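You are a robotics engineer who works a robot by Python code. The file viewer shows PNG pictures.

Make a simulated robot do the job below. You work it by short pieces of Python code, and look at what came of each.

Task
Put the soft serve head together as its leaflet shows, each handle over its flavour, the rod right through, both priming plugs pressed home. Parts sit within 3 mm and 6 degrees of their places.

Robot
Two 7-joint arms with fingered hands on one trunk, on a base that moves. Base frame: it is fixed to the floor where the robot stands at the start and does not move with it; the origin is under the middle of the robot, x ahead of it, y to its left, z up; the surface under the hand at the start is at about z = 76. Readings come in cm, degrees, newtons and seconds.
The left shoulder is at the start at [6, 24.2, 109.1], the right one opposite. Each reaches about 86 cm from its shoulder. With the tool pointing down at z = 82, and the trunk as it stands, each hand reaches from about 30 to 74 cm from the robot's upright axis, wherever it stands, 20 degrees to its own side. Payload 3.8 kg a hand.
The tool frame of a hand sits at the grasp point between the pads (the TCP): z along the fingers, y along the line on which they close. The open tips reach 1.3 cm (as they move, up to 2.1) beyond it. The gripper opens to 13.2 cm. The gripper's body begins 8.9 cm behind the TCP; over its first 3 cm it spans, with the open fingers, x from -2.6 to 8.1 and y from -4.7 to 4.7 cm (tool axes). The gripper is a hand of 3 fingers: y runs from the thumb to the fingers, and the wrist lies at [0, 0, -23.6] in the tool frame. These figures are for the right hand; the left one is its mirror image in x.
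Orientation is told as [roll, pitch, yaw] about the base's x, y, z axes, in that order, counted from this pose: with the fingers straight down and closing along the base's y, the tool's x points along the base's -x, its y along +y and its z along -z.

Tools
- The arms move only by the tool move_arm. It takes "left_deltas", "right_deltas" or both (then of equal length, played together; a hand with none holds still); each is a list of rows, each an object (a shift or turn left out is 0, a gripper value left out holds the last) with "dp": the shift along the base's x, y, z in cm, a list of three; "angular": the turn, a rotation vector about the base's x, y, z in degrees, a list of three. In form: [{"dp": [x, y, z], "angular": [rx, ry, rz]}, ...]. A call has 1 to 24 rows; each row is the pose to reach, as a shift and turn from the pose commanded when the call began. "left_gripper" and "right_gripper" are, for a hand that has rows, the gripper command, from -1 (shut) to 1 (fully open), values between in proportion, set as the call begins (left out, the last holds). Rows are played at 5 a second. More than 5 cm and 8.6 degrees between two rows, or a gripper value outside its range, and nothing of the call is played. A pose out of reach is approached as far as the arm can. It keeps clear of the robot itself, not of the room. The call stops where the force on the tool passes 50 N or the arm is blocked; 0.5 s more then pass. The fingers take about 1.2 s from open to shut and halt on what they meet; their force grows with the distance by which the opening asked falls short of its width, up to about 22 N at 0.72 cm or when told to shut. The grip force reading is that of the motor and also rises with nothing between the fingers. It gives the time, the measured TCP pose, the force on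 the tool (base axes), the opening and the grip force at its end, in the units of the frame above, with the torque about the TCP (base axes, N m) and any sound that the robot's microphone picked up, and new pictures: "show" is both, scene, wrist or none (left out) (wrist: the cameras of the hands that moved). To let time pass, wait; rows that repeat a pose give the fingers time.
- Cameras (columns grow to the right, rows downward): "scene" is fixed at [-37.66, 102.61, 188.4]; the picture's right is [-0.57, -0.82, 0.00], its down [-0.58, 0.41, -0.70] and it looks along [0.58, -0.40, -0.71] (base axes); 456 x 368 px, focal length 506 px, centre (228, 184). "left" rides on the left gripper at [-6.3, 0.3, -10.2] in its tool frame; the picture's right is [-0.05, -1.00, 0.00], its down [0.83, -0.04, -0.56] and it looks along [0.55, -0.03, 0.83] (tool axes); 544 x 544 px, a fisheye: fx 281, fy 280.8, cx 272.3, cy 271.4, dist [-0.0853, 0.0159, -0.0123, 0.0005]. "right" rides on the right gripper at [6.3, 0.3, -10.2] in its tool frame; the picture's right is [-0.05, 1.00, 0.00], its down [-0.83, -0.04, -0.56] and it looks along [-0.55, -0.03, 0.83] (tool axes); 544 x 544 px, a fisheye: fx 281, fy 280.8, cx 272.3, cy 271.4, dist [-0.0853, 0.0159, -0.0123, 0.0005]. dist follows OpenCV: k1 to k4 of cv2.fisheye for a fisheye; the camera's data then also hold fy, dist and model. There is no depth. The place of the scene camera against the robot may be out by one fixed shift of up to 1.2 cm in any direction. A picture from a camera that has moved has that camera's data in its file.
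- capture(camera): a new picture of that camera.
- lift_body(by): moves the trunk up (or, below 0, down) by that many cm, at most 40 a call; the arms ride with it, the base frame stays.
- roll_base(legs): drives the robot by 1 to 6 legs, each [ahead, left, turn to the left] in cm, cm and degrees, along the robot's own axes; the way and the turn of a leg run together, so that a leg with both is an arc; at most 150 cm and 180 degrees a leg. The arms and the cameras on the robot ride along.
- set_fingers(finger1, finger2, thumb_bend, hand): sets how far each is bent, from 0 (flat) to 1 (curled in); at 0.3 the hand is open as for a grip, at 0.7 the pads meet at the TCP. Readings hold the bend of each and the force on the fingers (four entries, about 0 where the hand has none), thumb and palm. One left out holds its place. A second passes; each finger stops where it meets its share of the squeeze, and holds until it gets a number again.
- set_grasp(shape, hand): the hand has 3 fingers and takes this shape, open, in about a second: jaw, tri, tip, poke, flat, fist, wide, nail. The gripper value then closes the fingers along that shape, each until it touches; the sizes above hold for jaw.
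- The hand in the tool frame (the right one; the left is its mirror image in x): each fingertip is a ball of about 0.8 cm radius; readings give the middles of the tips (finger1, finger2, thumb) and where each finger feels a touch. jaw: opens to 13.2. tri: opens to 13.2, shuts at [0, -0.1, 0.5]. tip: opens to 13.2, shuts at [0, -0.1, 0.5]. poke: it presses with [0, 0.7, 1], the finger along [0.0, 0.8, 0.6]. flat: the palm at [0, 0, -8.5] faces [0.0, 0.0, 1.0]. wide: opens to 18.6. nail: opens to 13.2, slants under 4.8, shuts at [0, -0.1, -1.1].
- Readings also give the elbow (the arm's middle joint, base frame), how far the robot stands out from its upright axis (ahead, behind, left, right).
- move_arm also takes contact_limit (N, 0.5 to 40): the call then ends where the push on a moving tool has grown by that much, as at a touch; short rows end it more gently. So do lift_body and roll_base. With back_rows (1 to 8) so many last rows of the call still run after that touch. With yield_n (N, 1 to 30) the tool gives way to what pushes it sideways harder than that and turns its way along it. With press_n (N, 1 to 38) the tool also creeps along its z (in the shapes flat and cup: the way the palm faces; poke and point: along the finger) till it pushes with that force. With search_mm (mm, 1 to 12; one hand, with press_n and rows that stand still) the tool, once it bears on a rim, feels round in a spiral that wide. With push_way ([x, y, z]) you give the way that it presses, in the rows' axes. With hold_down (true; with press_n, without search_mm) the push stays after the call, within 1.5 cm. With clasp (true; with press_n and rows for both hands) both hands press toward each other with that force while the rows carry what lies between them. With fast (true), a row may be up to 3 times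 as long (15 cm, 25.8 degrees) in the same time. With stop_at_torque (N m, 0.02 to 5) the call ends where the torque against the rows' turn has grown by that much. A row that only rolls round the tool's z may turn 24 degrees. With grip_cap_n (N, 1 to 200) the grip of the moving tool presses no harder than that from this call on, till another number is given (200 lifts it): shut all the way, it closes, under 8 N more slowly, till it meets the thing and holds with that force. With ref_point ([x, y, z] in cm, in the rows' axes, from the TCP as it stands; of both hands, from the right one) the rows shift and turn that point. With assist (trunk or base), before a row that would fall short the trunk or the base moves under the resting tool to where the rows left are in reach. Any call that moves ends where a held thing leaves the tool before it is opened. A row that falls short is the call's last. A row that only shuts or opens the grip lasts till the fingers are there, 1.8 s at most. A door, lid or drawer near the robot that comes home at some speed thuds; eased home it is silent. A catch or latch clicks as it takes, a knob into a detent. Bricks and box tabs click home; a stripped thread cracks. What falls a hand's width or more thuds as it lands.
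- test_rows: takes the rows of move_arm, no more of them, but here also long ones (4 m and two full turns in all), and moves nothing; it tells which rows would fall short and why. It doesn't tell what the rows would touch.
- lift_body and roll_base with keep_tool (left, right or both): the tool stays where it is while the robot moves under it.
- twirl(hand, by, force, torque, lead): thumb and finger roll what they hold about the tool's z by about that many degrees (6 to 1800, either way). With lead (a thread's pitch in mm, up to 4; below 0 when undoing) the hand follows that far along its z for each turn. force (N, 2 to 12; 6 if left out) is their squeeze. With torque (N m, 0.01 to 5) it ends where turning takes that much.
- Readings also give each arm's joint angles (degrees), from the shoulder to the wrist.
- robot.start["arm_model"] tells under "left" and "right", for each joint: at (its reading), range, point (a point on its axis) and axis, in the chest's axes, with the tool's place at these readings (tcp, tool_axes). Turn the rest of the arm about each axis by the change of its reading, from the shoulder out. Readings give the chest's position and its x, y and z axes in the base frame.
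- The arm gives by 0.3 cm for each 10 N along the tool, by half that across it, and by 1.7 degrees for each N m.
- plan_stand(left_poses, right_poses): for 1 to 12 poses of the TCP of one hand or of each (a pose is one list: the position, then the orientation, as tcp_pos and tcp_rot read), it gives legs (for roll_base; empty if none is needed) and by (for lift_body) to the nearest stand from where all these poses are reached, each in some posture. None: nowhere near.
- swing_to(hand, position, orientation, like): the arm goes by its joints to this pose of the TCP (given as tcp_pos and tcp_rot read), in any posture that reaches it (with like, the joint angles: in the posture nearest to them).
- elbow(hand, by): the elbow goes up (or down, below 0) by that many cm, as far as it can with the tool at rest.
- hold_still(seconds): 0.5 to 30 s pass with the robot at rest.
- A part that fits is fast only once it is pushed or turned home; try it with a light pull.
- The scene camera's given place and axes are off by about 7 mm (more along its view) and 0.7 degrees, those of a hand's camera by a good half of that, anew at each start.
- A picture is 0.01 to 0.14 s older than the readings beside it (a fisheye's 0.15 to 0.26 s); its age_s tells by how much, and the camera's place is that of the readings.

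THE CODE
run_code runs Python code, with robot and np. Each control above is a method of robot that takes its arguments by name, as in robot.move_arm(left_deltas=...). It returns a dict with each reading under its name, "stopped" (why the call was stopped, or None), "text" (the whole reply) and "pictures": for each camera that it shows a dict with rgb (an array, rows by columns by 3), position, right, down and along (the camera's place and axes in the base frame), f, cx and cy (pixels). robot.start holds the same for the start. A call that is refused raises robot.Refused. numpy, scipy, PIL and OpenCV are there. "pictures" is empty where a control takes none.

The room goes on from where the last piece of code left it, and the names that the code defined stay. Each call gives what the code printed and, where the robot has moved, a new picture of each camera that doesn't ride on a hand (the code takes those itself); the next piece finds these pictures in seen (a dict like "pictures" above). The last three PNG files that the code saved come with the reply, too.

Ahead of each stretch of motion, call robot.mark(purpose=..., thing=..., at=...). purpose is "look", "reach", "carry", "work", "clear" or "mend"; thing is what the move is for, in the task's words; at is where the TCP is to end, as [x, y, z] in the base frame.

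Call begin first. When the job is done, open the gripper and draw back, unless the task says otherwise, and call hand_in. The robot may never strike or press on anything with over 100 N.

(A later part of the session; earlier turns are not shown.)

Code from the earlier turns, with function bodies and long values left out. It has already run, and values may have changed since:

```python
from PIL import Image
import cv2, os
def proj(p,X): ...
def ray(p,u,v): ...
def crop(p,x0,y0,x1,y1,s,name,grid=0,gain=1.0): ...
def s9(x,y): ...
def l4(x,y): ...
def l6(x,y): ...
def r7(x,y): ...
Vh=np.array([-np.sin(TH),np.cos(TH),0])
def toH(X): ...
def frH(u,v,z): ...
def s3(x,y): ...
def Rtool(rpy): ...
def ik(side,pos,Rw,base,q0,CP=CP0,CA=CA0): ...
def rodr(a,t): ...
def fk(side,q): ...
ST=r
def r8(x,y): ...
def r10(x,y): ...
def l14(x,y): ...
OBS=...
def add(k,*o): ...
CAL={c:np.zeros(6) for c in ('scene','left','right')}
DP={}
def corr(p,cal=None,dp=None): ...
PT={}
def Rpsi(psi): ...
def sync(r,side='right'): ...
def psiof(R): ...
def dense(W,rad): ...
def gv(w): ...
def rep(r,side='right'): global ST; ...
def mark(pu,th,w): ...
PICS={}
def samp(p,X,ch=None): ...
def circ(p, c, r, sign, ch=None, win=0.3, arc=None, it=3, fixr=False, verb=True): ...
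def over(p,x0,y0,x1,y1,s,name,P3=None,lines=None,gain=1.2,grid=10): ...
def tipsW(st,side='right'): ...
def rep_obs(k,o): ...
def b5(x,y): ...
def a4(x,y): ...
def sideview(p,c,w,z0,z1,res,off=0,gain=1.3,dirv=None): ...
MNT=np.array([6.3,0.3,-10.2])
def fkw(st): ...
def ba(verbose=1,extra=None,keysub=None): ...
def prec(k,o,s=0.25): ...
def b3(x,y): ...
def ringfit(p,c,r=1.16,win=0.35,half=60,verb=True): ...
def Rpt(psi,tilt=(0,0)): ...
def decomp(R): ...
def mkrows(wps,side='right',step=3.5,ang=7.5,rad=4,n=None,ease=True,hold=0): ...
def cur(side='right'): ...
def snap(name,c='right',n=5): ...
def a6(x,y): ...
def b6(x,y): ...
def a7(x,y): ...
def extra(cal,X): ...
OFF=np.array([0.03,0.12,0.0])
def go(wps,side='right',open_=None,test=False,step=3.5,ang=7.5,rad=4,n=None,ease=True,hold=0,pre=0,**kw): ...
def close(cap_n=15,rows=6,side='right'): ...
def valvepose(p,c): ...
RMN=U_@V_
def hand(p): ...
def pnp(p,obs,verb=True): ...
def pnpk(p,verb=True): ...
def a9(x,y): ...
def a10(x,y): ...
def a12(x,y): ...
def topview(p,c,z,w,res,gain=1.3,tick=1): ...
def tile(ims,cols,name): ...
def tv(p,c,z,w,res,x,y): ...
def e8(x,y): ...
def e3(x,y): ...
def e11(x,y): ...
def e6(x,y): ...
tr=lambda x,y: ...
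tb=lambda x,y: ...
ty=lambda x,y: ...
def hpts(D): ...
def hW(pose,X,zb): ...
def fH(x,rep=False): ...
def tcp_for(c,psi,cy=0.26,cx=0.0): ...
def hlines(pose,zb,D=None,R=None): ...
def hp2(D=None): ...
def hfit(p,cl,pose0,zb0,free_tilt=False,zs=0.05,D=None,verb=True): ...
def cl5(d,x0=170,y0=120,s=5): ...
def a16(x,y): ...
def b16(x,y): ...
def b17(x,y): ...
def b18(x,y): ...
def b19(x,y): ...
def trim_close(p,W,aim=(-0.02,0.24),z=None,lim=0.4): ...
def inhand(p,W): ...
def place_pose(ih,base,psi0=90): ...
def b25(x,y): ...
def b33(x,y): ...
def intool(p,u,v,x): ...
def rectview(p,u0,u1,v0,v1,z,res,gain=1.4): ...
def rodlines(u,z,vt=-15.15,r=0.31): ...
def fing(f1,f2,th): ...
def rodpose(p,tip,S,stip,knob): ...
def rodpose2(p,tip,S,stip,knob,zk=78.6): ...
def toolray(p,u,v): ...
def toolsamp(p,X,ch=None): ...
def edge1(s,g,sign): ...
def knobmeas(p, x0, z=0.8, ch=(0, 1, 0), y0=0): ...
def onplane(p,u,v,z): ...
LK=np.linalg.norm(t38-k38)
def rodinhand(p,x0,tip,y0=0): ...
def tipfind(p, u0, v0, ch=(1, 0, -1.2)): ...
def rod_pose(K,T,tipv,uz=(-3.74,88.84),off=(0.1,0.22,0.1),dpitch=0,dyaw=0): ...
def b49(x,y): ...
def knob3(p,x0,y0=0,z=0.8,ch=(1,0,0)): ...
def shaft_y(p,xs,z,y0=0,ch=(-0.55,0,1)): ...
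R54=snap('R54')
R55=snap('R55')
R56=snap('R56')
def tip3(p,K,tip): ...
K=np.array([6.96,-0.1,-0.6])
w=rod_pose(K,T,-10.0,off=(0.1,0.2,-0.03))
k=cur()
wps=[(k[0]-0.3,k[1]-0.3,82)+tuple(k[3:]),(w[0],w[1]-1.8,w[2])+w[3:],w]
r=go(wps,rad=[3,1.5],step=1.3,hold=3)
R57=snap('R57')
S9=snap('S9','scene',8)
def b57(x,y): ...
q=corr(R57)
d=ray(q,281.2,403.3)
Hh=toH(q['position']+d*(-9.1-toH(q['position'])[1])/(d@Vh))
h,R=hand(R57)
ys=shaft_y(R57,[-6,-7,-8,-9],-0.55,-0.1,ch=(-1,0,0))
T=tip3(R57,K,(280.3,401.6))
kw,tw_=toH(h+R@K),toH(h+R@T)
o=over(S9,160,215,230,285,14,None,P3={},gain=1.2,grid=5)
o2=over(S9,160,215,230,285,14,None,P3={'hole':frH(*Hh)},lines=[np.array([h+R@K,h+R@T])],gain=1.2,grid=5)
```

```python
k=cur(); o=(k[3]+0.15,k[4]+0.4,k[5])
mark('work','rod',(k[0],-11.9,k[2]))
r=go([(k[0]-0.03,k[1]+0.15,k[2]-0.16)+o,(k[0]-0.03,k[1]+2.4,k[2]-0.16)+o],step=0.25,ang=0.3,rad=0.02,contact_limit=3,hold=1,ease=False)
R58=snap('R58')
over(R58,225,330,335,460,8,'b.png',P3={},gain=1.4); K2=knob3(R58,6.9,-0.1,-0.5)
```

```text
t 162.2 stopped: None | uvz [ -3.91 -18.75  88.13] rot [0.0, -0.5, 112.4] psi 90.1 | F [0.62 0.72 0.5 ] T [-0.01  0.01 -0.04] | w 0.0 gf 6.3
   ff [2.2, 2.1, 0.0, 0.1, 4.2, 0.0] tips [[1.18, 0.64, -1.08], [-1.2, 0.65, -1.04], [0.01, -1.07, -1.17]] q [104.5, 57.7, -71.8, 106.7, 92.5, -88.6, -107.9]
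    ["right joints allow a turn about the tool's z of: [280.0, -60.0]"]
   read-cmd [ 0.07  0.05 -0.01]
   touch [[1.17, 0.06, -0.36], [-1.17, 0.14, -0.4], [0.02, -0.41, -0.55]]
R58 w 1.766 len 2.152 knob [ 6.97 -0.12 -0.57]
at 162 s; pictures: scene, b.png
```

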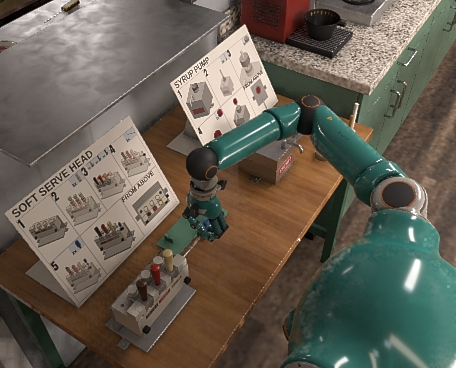

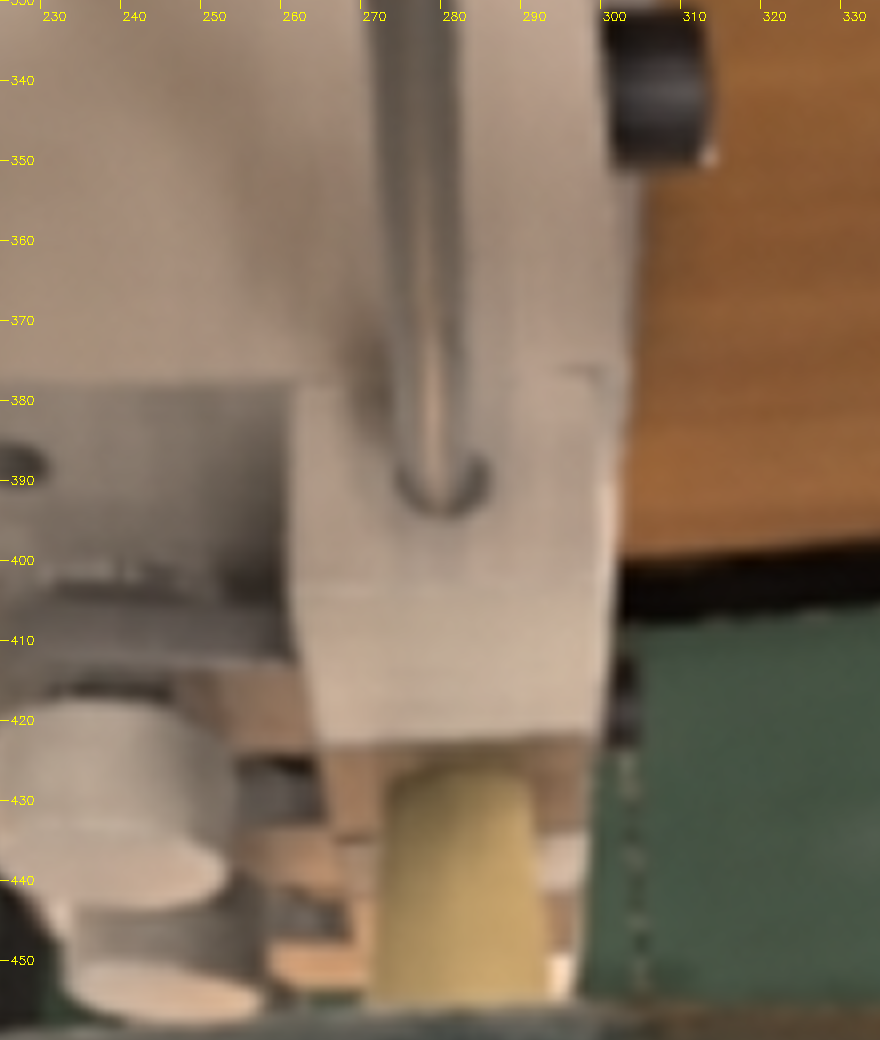

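```python
k=cur(); o=tuple(k[3:])
r=go([(k[0]-0.05,k[1]+0.3,k[2]-0.04)+o,(k[0]-0.05,-12.0,k[2]-0.04)+o],step=0.34,rad=0.02,contact_limit=3.5,hold=1,ease=False)
R59=snap('R59')
over(R59,180,220,370,460,4.5,'b.png',P3={},gain=1.4); K2=knob3(R59,6.9,-0.1,-0.5)
```

```text
t 166.8 stopped: None | uvz [ -3.9  -11.83  88.06] rot [0.0, -0.5, 112.4] psi 90.1 | F [-0.37  0.15 -1.1 ] T [-0.01  0.01  0.03] | w 0.0 gf 6.2
   ff [2.7, 2.6, 0.0, 0.0, 5.5, 0.0] tips [[1.18, 0.64, -1.08], [-1.2, 0.65, -1.04], [0.01, -1.07, -1.17]] q [108.3, 46.9, -73.3, 101.0, 92.1, -89.0, -102.3]
    ["right joints allow a turn about the tool's z of: [270.0, -70.0]"]
   read-cmd [ 0.12  0.17 -0.04]
   touch [[1.32, 0.11, -0.4], [-1.12, 0.09, -0.44], [0.14, -0.37, -0.47]]
R59 w 1.765 len 2.148 knob [ 6.97 -0.11 -0.57]
at 167 s; pictures: scene, b.png
```

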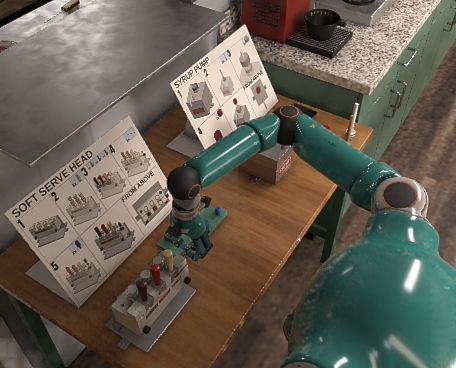

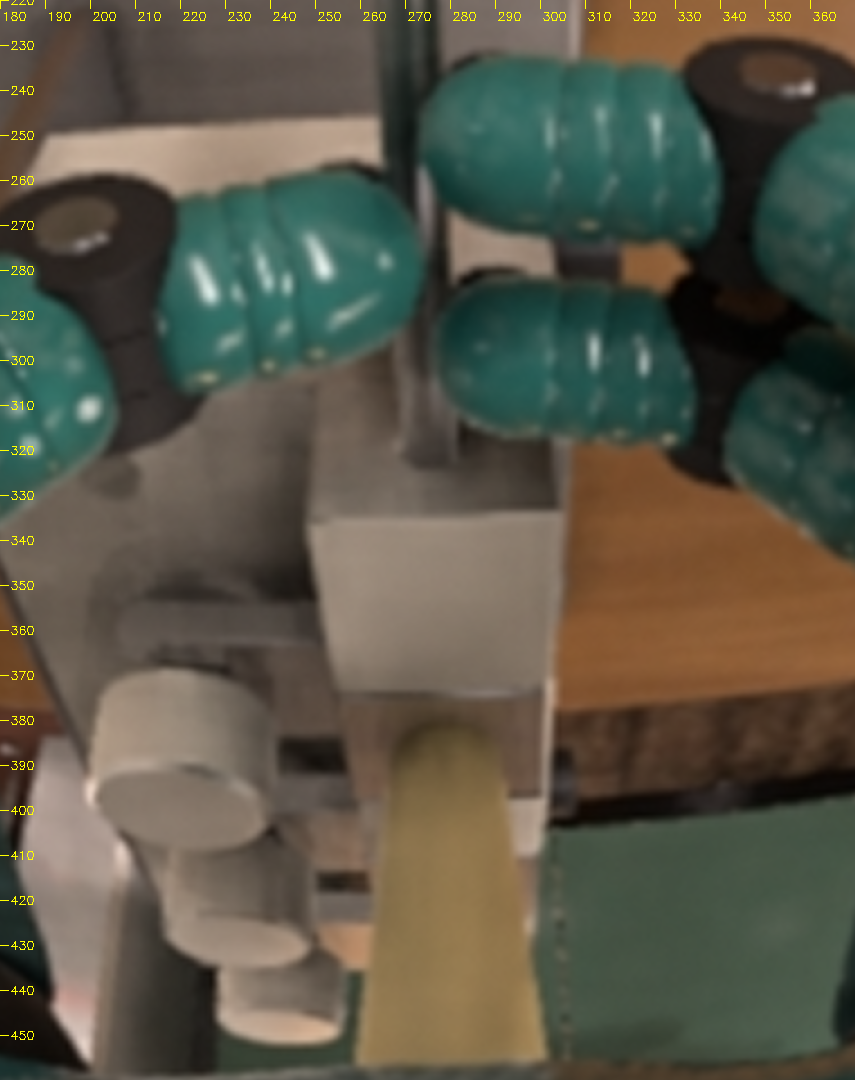

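```python
k=cur(); o=(90,0,0); KR=k.copy()
wp=(k[0]+1.25,-22.8,k[2]-0.62)
mark('reach','rod knob',wp)
r=go([(k[0],k[1]-0.6,k[2]+2.0)+o],open_=2.6,pre=2,n=2,ease=False)
r=go([(k[0]+1.0,-22.8,k[2]+2.0)+o,wp+o],open_=0.8,rad=1.5,step=2,hold=2)
R60=snap('R60')
over(R60,160,200,370,460,4,'b.png',P3=tipsW(ST),gain=1.4)
```

```text
t 169.1 stopped: None | uvz [ -4.05 -12.33  90.01] rot [0.2, 0.2, 112.4] psi 90.1 | F [0.04 0.09 0.7 ] T [0.   0.   0.02] | w 2.41 gf 0.0
   ff [0.0, 0.1, 0.0, 0.1, 0.0, 0.0] tips [[1.17, 2.14, -1.16], [-1.13, 2.12, -1.12], [0.02, -2.17, -1.16]] q [109.9, 47.9, -72.1, 101.0, 94.1, -91.4, -102.8]
    ["right joints allow a turn about the tool's z of: [270.0, -70.0]"]
   read-cmd [-0.03  0.27 -0.09]
t 171.5 stopped: None | uvz [ -2.83 -22.76  87.41] rot [0.2, 0.3, 112.5] psi 90.2 | F [ 0.46 -0.19 -0.2 ] T [0.01 0.01 0.01] | w 0.75 gf 0.0
   ff [0.0, 0.0, 0.1, 0.0, 0.1, 0.1] tips [[1.13, 1.24, -1.13], [-1.24, 1.27, -0.94], [-0.04, -1.33, -1.19]] q [101.8, 62.3, -71.5, 106.0, 91.9, -88.2, -113.7]
    ["right joints allow a turn about the tool's z of: [280.0, -50.0]"]
   read-cmd [-0.06  0.04 -0.07]
at 172 s; pictures: scene, b.png
```

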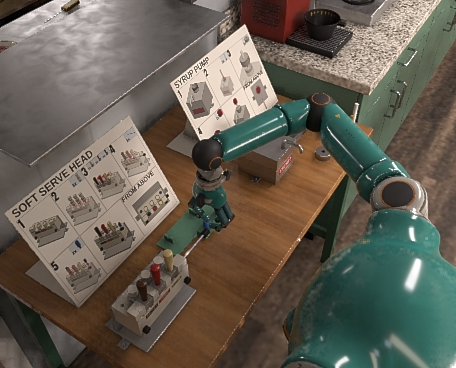

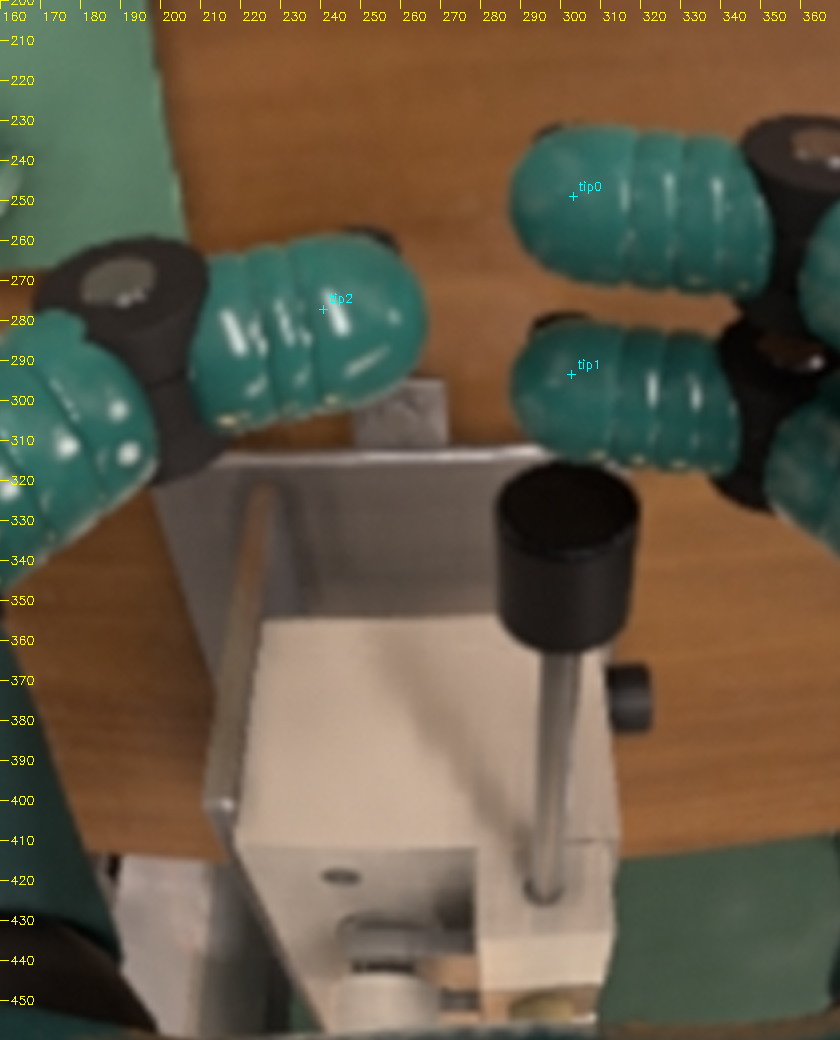

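```python
print(cur())
```

```text
[ -2.77 -22.8   87.48  90.     0.     0.  ]
at 172 s; pictures: none, as the robot has not moved
```

```python
p=snap('R61'); s=snap('S61','scene')
Image.fromarray(cv2.resize(np.clip(p['rgb'],0,255).astype(np.uint8),None,fx=2,fy=2,interpolation=cv2.INTER_CUBIC)).save('a.png')
Image.fromarray(cv2.resize(np.clip(s['rgb'],0,255).astype(np.uint8),None,fx=2.5,fy=2.5,interpolation=cv2.INTER_CUBIC)).save('b.png')
print({k:toH(v) for k,v in tipsW(ST).items()})
print(list(PT.keys()))
```

```text
{'tip0': array([ -4.06, -23.89,  88.55]), 'tip1': array([ -4.1 , -21.52,  88.35]), 'tip2': array([ -1.49, -22.71,  88.6 ])}
['vA_top', 'vB_top', 'vC_top', 'yel_top', 'red_top', 'plug1', 'plug2', 'rodknob', 'trayc2', 'trayc3', 'platefr', 'holeL', 'topBL', 'lugBL', 'lugFL', 'leafBR', 'leafBL', 'holeR', 'boreL', 'boreM', 'boreR', 'topBR', 'platefl', 'lugR_FR', 'lugR_FL', 'lugR_BR', 'lugR_BL', 'screwR', 'tabFR', 'tabBR', 'trayFL', 'vanA', 'lugL_FR', 'lugL_BR', 'platebl', 'screwL', 'rh_R', 'rh_2', 'lug1_FL', 'lug1_BL', 'lug1_FR', 'lug1_BR', 'lug2_FL', 'lug2_BL', 'lug2_BR']
at 172 s; pictures: a.png, b.png
```

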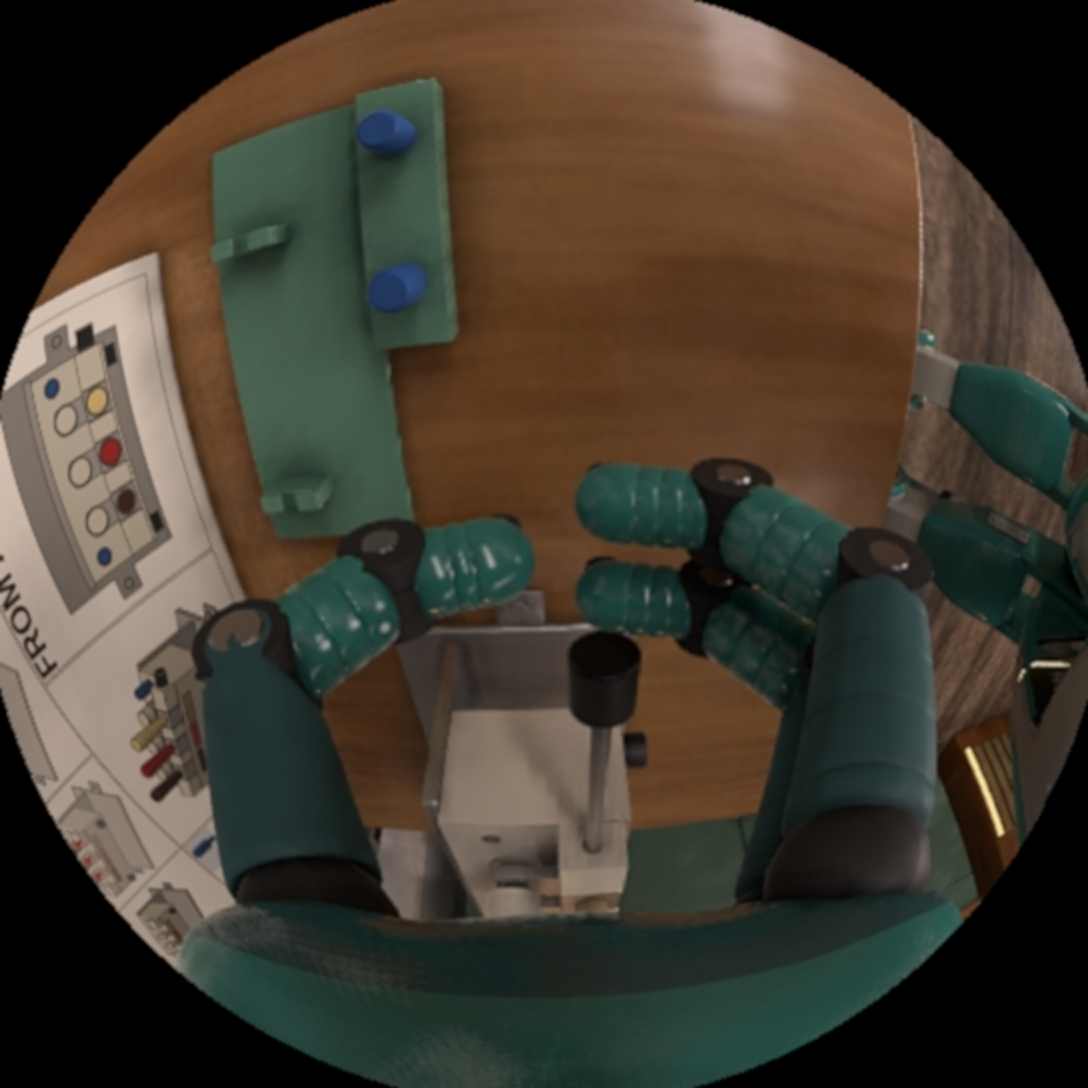

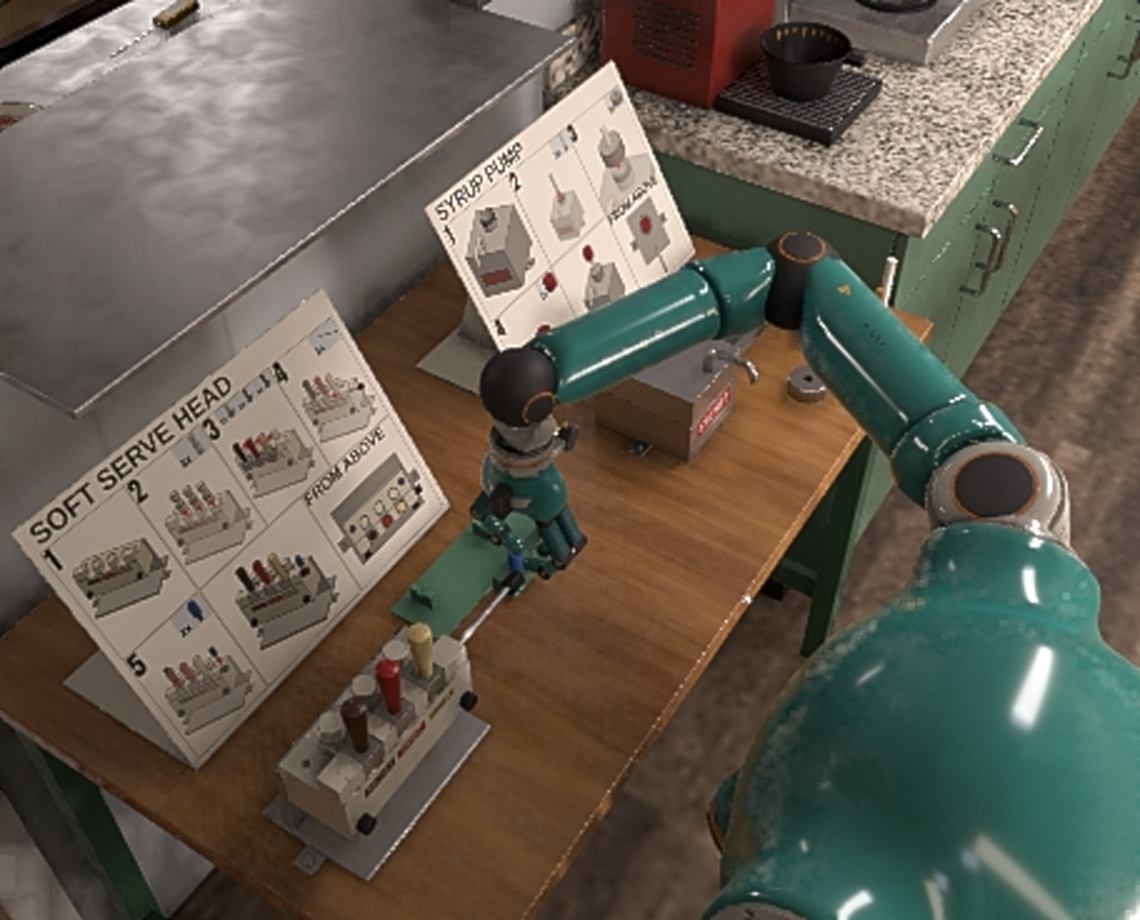

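```python
mark('work','rod',(-2.77,-13.3,87.48))
r=go([(-2.77,-13.3,87.48,90)],n=24,contact_limit=6)
r=robot.hold_still(0.5); rep(r)
p=snap('R62'); s=snap('S62','scene')
over(p,180,230,400,470,4.5,'a.png',P3={},gain=1.3)
crop(s,90,220,230,360,7,'b.png',10,1.3)
```

```text
t 176.6 stopped: None | uvz [ -2.69 -13.12  87.45] rot [0.2, 0.3, 112.4] psi 90.1 | F [0.98 0.03 0.5 ] T [0.   0.   0.02] | w 0.76 gf 0.0
   ff [0.0, 0.1, 0.0, 0.1, 0.0, 0.1] tips [[1.13, 1.24, -1.13], [-1.24, 1.27, -0.94], [-0.04, -1.33, -1.19]] q [106.2, 47.2, -72.8, 98.7, 90.8, -89.6, -105.5]
    ["right joints allow a turn about the tool's z of: [280.0, -60.0]"]
   read-cmd [ 0.08  0.18 -0.03]
Traceback (most recent call last):
  File "code99", line 3, in <module>
    r=robot.hold_still(0.5); rep(r)
TypeError: Robot.__getattr__.<locals>.call() takes 0 positional arguments but 1 was given
at 177 s; pictures: scene
```

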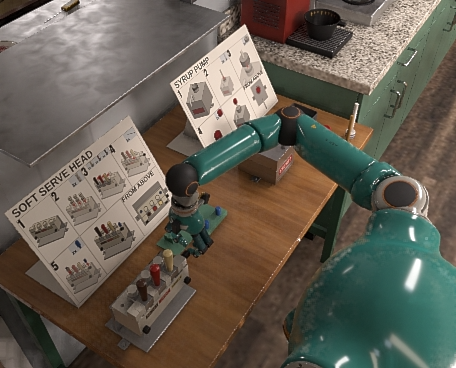

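```python
p=snap('R62'); s=snap('S62','scene')
over(p,220,250,380,450,5.5,'a.png',P3={},gain=1.5)
crop(s,90,220,230,360,7,'b.png',10,1.3)
print(p.get('age_s'))
```

```text
0.222
at 177 s; pictures: a.png, b.png
```

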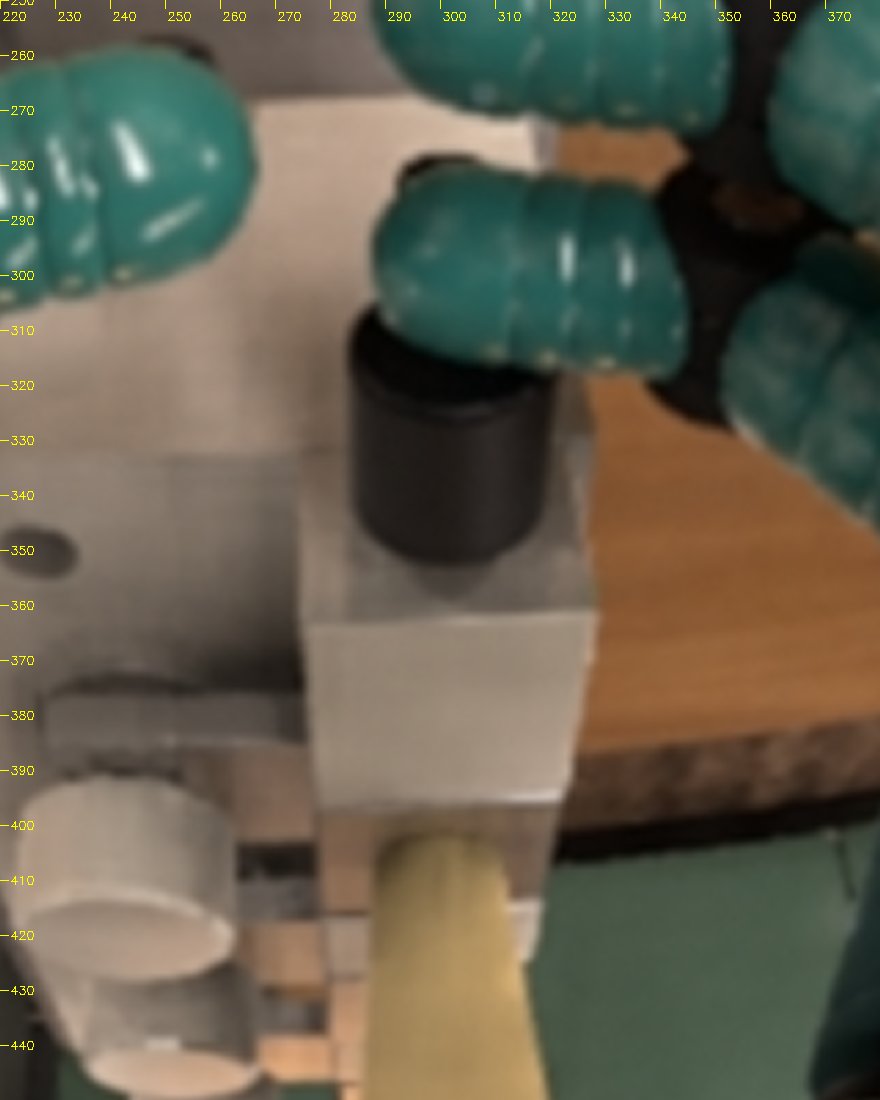

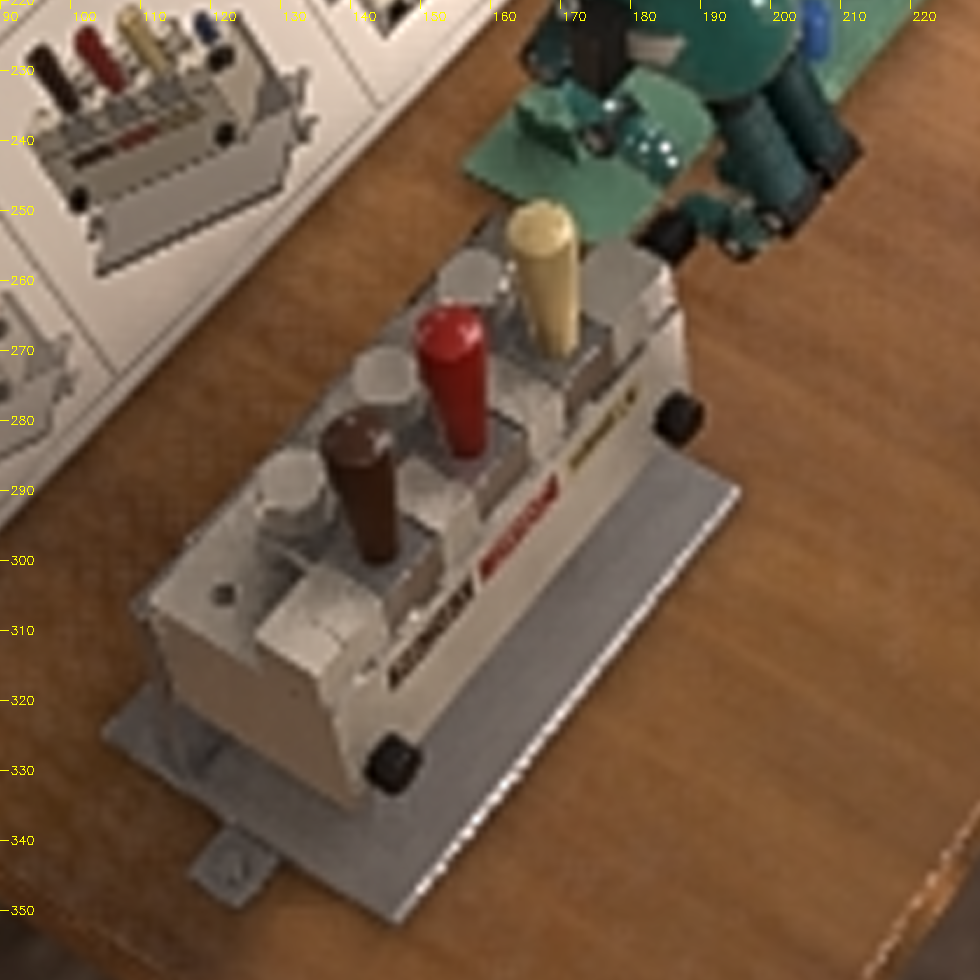

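```python
mark('work','rod',(-2.77,-12.7,87.48))
r=go([(-2.77,-12.5,87.48,90)],n=8,ease=False,hold=2,contact_limit=4)
p=snap('R63'); s=snap('S63','scene')
over(p,220,250,380,450,5.5,'a.png',P3={},gain=1.5)
crop(s,90,220,230,360,7,'b.png',10,1.3)
```

```text
t 178.2 stopped: stopped in row 6 (right hand): the force on the tool changed by as much as was asked; the commanded pose now lies on the row's line, as far along as the tool got | uvz [ -2.76 -12.87  87.44] rot [0.2, 0.2, 112.5] psi 90.2 | F [ 0.87 -2.63  0.7 ] T [0.04 0.   0.01] | w 0.86 gf 0.1
   ff [0.1, 1.9, 0.0, 0.1, 0.0, 0.1] tips [[1.13, 1.24, -1.13], [-1.21, 1.15, -1.06], [-0.04, -1.33, -1.19]] q [106.2, 46.9, -72.8, 98.5, 90.7, -89.6, -105.4]
    ["right joints allow a turn about the tool's z of: [270.0, -60.0]", "stopped in row 6 (right hand): the force on the tool changed by as much as was asked; the commanded pose now lies on the row's line, as far along as the tool got"]
   cmd now [ -2.77 -12.99  87.48  90.     0.     0.  ]
   touch [None, [-1.79, 1.54, -1.15], None]
at 178 s; pictures: scene, a.png, b.png
```

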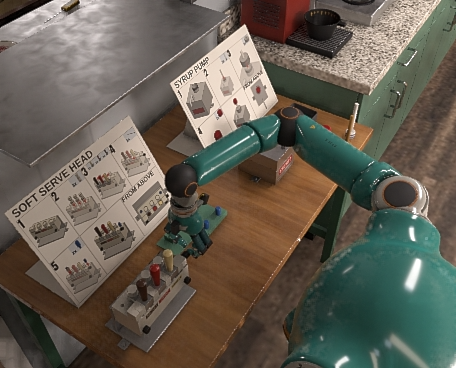

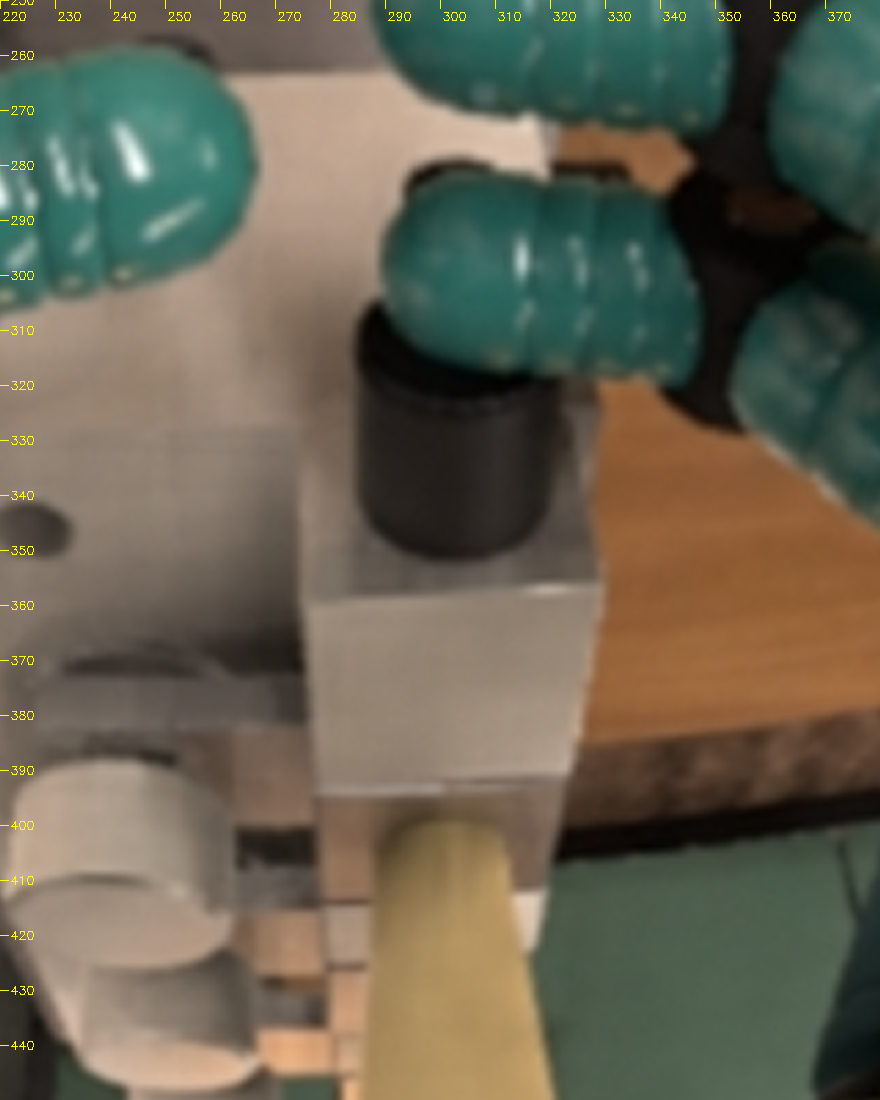

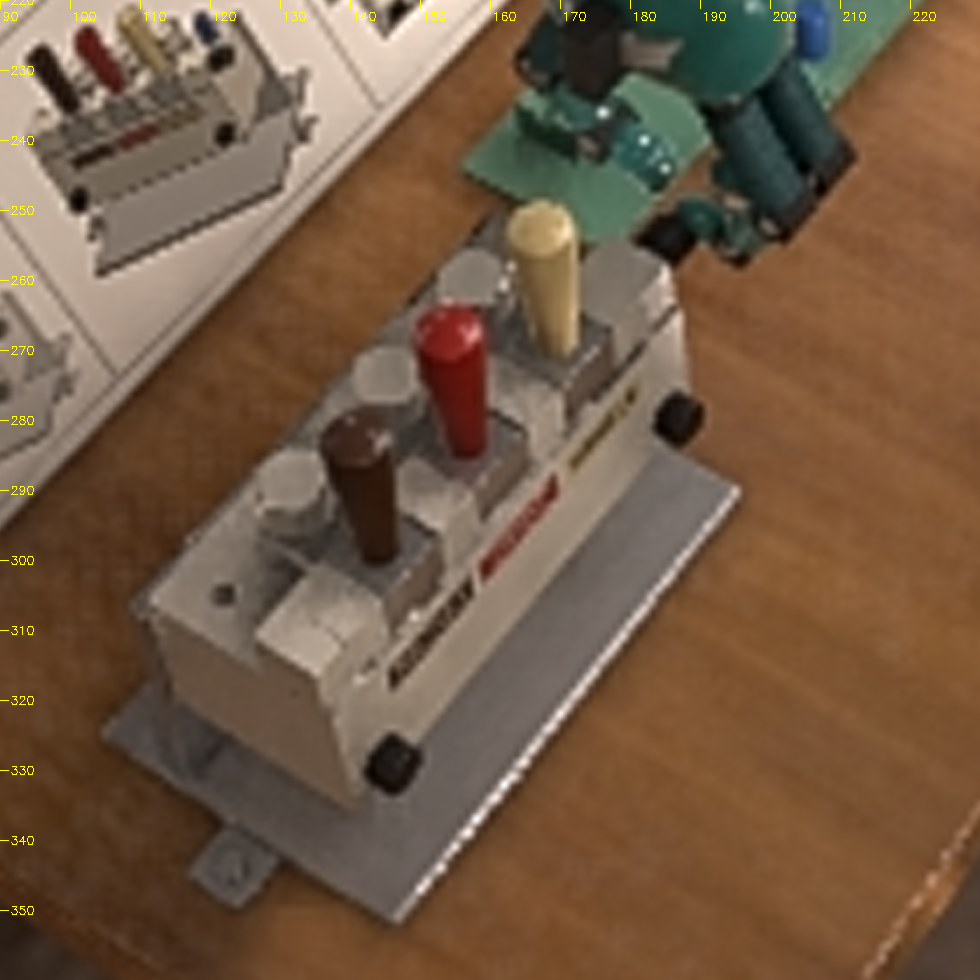

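```python
for k in ('plug1','plug2','holeL','holeR'): print(k,toH(PT[k]),[o[0]['name'] for o in OBS[k]])
L=[]
for n,p in PICS.items():
    if p['cam']=='scene': continue
    q=corr(p); X=PT['plug1']; d=X-q['position']; a=np.degrees(np.arccos(d@q['along']/np.linalg.norm(d)))
    if a<58 and np.linalg.norm(d)<32: L.append((n,round(np.linalg.norm(d),1),round(a),round(np.degrees(np.arcsin(-d[2]/np.linalg.norm(d))))))
print(L)
```

```text
plug1 [  2.2  -27.43  80.35] ['S0', 'L0', 'R0', 'R6']
plug2 [  2.28 -33.5   80.31] ['S0', 'L0', 'R0', 'R6']
holeL [ 0.35  7.77 87.75] ['S0', 'L0', 'L1', 'R6', 'R7', 'R1', 'R9', 'R10', 'R12', 'R16', 'R19']
holeR [ 0.37 -7.59 87.74] ['S0', 'R2', 'R6', 'R7', 'R1', 'R10', 'R16', 'R19', 'R25', 'R33', 'R50', 'R57']
[('R2', np.float64(30.9), 31, 39), ('R3', np.float64(27.3), 37, 32), ('R4', np.float64(27.4), 37, 32), ('R5', np.float64(27.3), 37, 32), ('R8', np.float64(22.1), 49, 40), ('R14', np.float64(31.1), 32, 26), ('R15', np.float64(31.5), 33, 26), ('R37', np.float64(13.2), 30, 45), ('R38', np.float64(13.2), 30, 45), ('R39', np.float64(12.8), 31, 44), ('R40', np.float64(12.8), 31, 44), ('R41', np.float64(12.8), 31, 44), ('R42', np.float64(12.8), 31, 44), ('R43', np.float64(12.1), 34, 46), ('R44', np.float64(11.8), 36, 44), ('R45', np.float64(13.8), 32, 43), ('R46', np.float64(14.0), 31, 46), ('R47', np.float64(13.9), 31, 46), ('R48', np.float64(15.8), 28, 51), ('R49', np.float64(20.9), 34, 72), ('R50', np.float64(20.8), 34, 72), ('R51', np.float64(12.5), 32, 59), ('R52', np.float64(8.9), 43, 43), ('R53', np.float64(9.4), 41, 46), ('R54', np.float64(9.4), 41, 47), ('R55', np.float64(10.1), 39, 50), ('R56', np.float64(10.1), 39, 50), ('R57', np.float64(19.6), 37, 72), ('R58', np.float64(19.5), 43, 70), ('R60', np.float64(18.6), 31, 73), ('R61',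 np.float64(18.6), 31, 73), ('R62', np.float64(20.1), 58, 63)]
at 178 s; pictures: none, as the robot has not moved
```

```python
ims=[sideview(PICS[n],toH(PT['plug1']),5,76,82,65,gain=1.8) for n in ('R3','R14','R39','R44','R52','R53')]
tile(ims,3,'a.png')
ims=[sideview(PICS[n],toH(PT['plug2']),5,76,82,65,gain=1.8) for n in ('R3','R14','R39','R44','R52','R53')]
tile(ims,3,'b.png')
p=PICS['R61']
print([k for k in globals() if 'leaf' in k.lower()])
print([ (n, np.round(toH(corr(p)['position']),1), None if p['cmd'] is None else round(psiof(p['cmd'][1]))) for n,p in PICS.items() if p['cam']!='scene' and 'cmd' in p])
```

```text
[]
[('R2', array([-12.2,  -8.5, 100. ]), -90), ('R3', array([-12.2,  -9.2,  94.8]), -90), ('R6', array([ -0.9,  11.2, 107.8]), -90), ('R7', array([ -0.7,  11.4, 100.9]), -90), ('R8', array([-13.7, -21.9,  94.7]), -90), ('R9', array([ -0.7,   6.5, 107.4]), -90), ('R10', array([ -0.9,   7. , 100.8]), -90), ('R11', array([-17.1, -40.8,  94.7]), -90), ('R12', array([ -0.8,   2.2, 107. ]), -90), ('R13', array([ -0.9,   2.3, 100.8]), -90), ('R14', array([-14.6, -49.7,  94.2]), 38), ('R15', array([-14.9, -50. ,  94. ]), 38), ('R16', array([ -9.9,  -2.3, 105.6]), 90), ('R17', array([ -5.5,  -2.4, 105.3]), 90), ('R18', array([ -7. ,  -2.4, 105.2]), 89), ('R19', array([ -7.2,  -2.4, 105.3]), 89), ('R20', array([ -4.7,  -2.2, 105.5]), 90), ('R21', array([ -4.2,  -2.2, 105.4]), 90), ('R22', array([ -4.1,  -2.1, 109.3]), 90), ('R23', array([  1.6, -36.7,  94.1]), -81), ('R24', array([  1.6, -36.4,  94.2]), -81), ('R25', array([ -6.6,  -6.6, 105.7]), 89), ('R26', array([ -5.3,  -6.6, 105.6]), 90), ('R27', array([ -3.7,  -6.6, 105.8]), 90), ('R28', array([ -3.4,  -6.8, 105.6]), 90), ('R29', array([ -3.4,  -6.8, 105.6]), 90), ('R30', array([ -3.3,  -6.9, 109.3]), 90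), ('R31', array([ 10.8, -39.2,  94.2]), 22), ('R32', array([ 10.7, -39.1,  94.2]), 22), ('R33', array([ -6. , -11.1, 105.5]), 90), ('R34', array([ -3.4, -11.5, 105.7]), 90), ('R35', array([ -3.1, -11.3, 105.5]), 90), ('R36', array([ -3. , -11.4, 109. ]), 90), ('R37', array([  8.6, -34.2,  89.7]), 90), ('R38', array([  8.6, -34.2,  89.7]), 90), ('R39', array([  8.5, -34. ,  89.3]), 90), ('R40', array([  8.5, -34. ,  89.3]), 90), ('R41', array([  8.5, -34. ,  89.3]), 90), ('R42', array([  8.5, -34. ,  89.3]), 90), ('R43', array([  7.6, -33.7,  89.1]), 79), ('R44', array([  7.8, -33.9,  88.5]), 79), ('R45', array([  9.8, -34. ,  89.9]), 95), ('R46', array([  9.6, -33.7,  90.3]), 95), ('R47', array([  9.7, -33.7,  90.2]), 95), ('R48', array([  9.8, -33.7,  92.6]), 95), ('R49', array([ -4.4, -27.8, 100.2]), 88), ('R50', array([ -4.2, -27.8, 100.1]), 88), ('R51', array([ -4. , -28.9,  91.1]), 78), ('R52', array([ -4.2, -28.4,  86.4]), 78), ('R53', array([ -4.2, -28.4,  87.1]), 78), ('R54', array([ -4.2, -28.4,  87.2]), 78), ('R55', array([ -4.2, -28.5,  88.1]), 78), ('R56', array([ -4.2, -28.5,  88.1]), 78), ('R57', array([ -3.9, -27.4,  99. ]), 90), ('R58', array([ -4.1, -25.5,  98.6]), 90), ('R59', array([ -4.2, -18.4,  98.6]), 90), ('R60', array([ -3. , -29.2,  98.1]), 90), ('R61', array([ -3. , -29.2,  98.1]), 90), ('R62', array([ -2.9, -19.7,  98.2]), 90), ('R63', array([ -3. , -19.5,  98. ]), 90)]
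at 178 s; pictures: a.png, b.png
```

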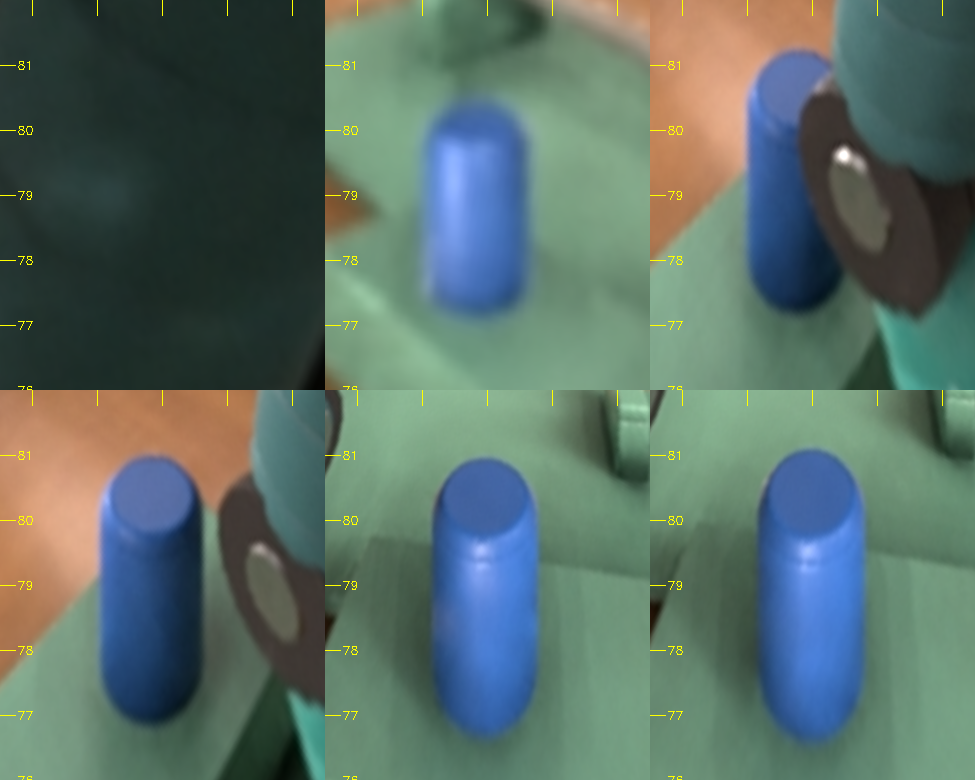

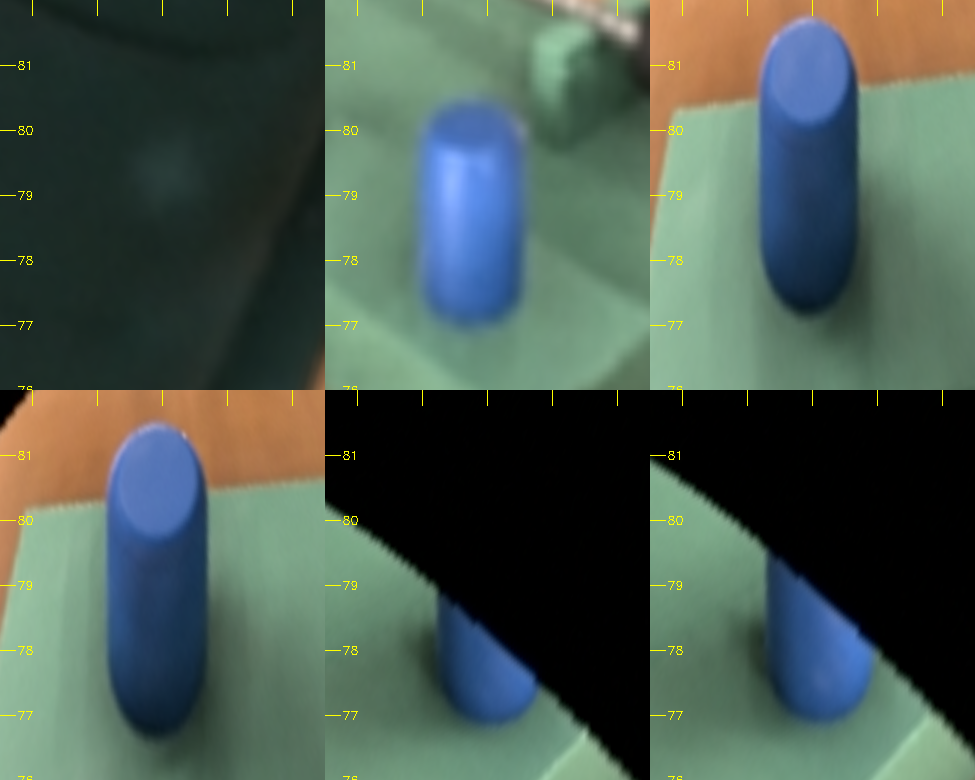

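```python
print(MNT,RMN,CAL, OFF)
for n in ('R3','R15','R16','R39','R40'):
    st=PICS[n]['st']; print(n,st['right_grip_width'],st['right_fingertips'])
def toolplane(p,x,y0,y1,z0,z1,res,gain=1.6):
    Y,Z=np.meshgrid(y0+np.arange(int((y1-y0)*res))/res,z0+np.arange(int((z1-z0)*res))/res)
    P0,R=hand(p); q=corr(p,np.zeros(6))
    X=P0+(np.stack([np.full_like(Y,x),Y,Z],-1)@R.T)
    uv=proj(q,X.reshape(-1,3)).reshape(Y.shape+(2,)).astype(np.float32)
    o=cv2.remap(np.clip(p['rgb']*gain,0,255).astype(np.float32),uv[...,0],uv[...,1],cv2.INTER_CUBIC); o=np.clip(o,0,255).astype(np.uint8).copy()
    for y in np.arange(np.ceil(y0),y1):
        c=int((y-y0)*res); cv2.line(o,(c,0),(c,o.shape[0]),(255,255,0),1); cv2.putText(o,'%g'%y,(c+2,14),0,0.4,(255,255,0),1)
    for z in np.arange(np.ceil(z0),z1):
        c=int((z-z0)*res); cv2.line(o,(0,c),(o.shape[1],c),(255,255,0),1); cv2.putText(o,'%g'%z,(2,c-2),0,0.4,(255,255,0),1)
    return o
tile([toolplane(PICS['R16'],1.2,-7,7,-5,2.5,60),toolplane(PICS['R16'],0,-7,7,-5,2.5,60)],1,'a.png')
```

```text
[  6.3   0.3 -10.2] [[-0.05 -0.83 -0.55]
 [ 1.   -0.04 -0.03]
 [ 0.   -0.56  0.83]] {'scene': array([ 0.02, -0.  ,  1.59, -0.26, -0.02,  0.07]), 'left': array([ 0.53,  0.07, -0.05, -0.01, -0.  , -0.13]), 'right': array([-0.16, -0.01, -0.42, -0.09,  0.34, -0.11])} [0.03 0.12 0.  ]
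R3 3.53 [[1.18, 2.51, 0.58], [-1.25, 2.59, 0.57], [0.03, -2.58, 0.37]]
R15 1.22 [[1.27, 1.08, 0.55], [-1.16, 1.56, 0.52], [-0.01, -1.42, 0.37]]
R16 1.21 [[1.2, 1.0, 0.55], [-1.21, 1.43, 0.44], [-0.01, -1.42, 0.37]]
R39 0.0 [[1.17, 0.27, 0.24], [-1.24, 0.32, 0.38], [-0.03, -0.16, 0.1]]
R40 0.0 [[1.17, 0.27, 0.24], [-1.24, 0.32, 0.38], [-0.03, -0.16, 0.1]]
at 178 s; pictures: a.png
```

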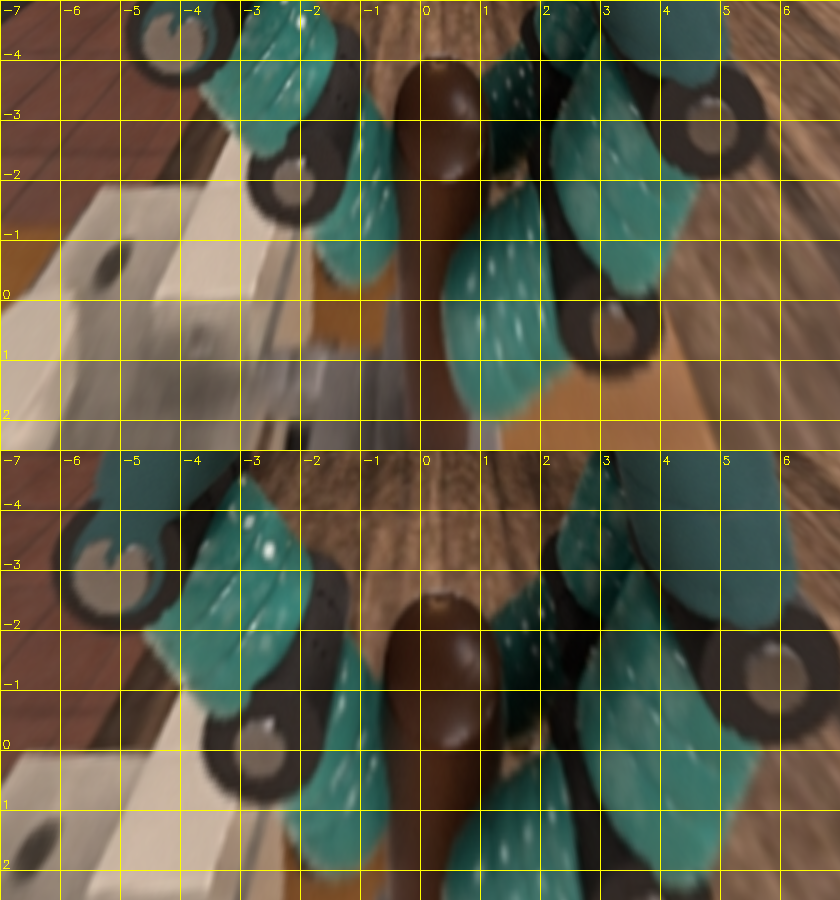

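```python
ims=[]
for n in ('R49','R50','R51','R52','R53','R55','R57','R58','R60','R61'):
    p=PICS[n]
    print(n,'DP',DP.get(n))
    for k in ('plug1','plug2'):
        if k=='plug2' and n in ('R52','R53','R55'): continue
        ims.append(topview(p,toH(PT[k]),80.33,3.0,64,gain=1.8,tick=0.5))
tile(ims,6,'a.png')
```

```text
R49 DP None
R50 DP [-0.24 -0.01  0.1   0.01 -0.12  0.01]
R51 DP None
R52 DP None
R53 DP None
R55 DP None
R57 DP [-0.27  0.02  0.02  0.05 -0.03 -0.03]
R58 DP None
R60 DP None
R61 DP None
at 178 s; pictures: a.png
```

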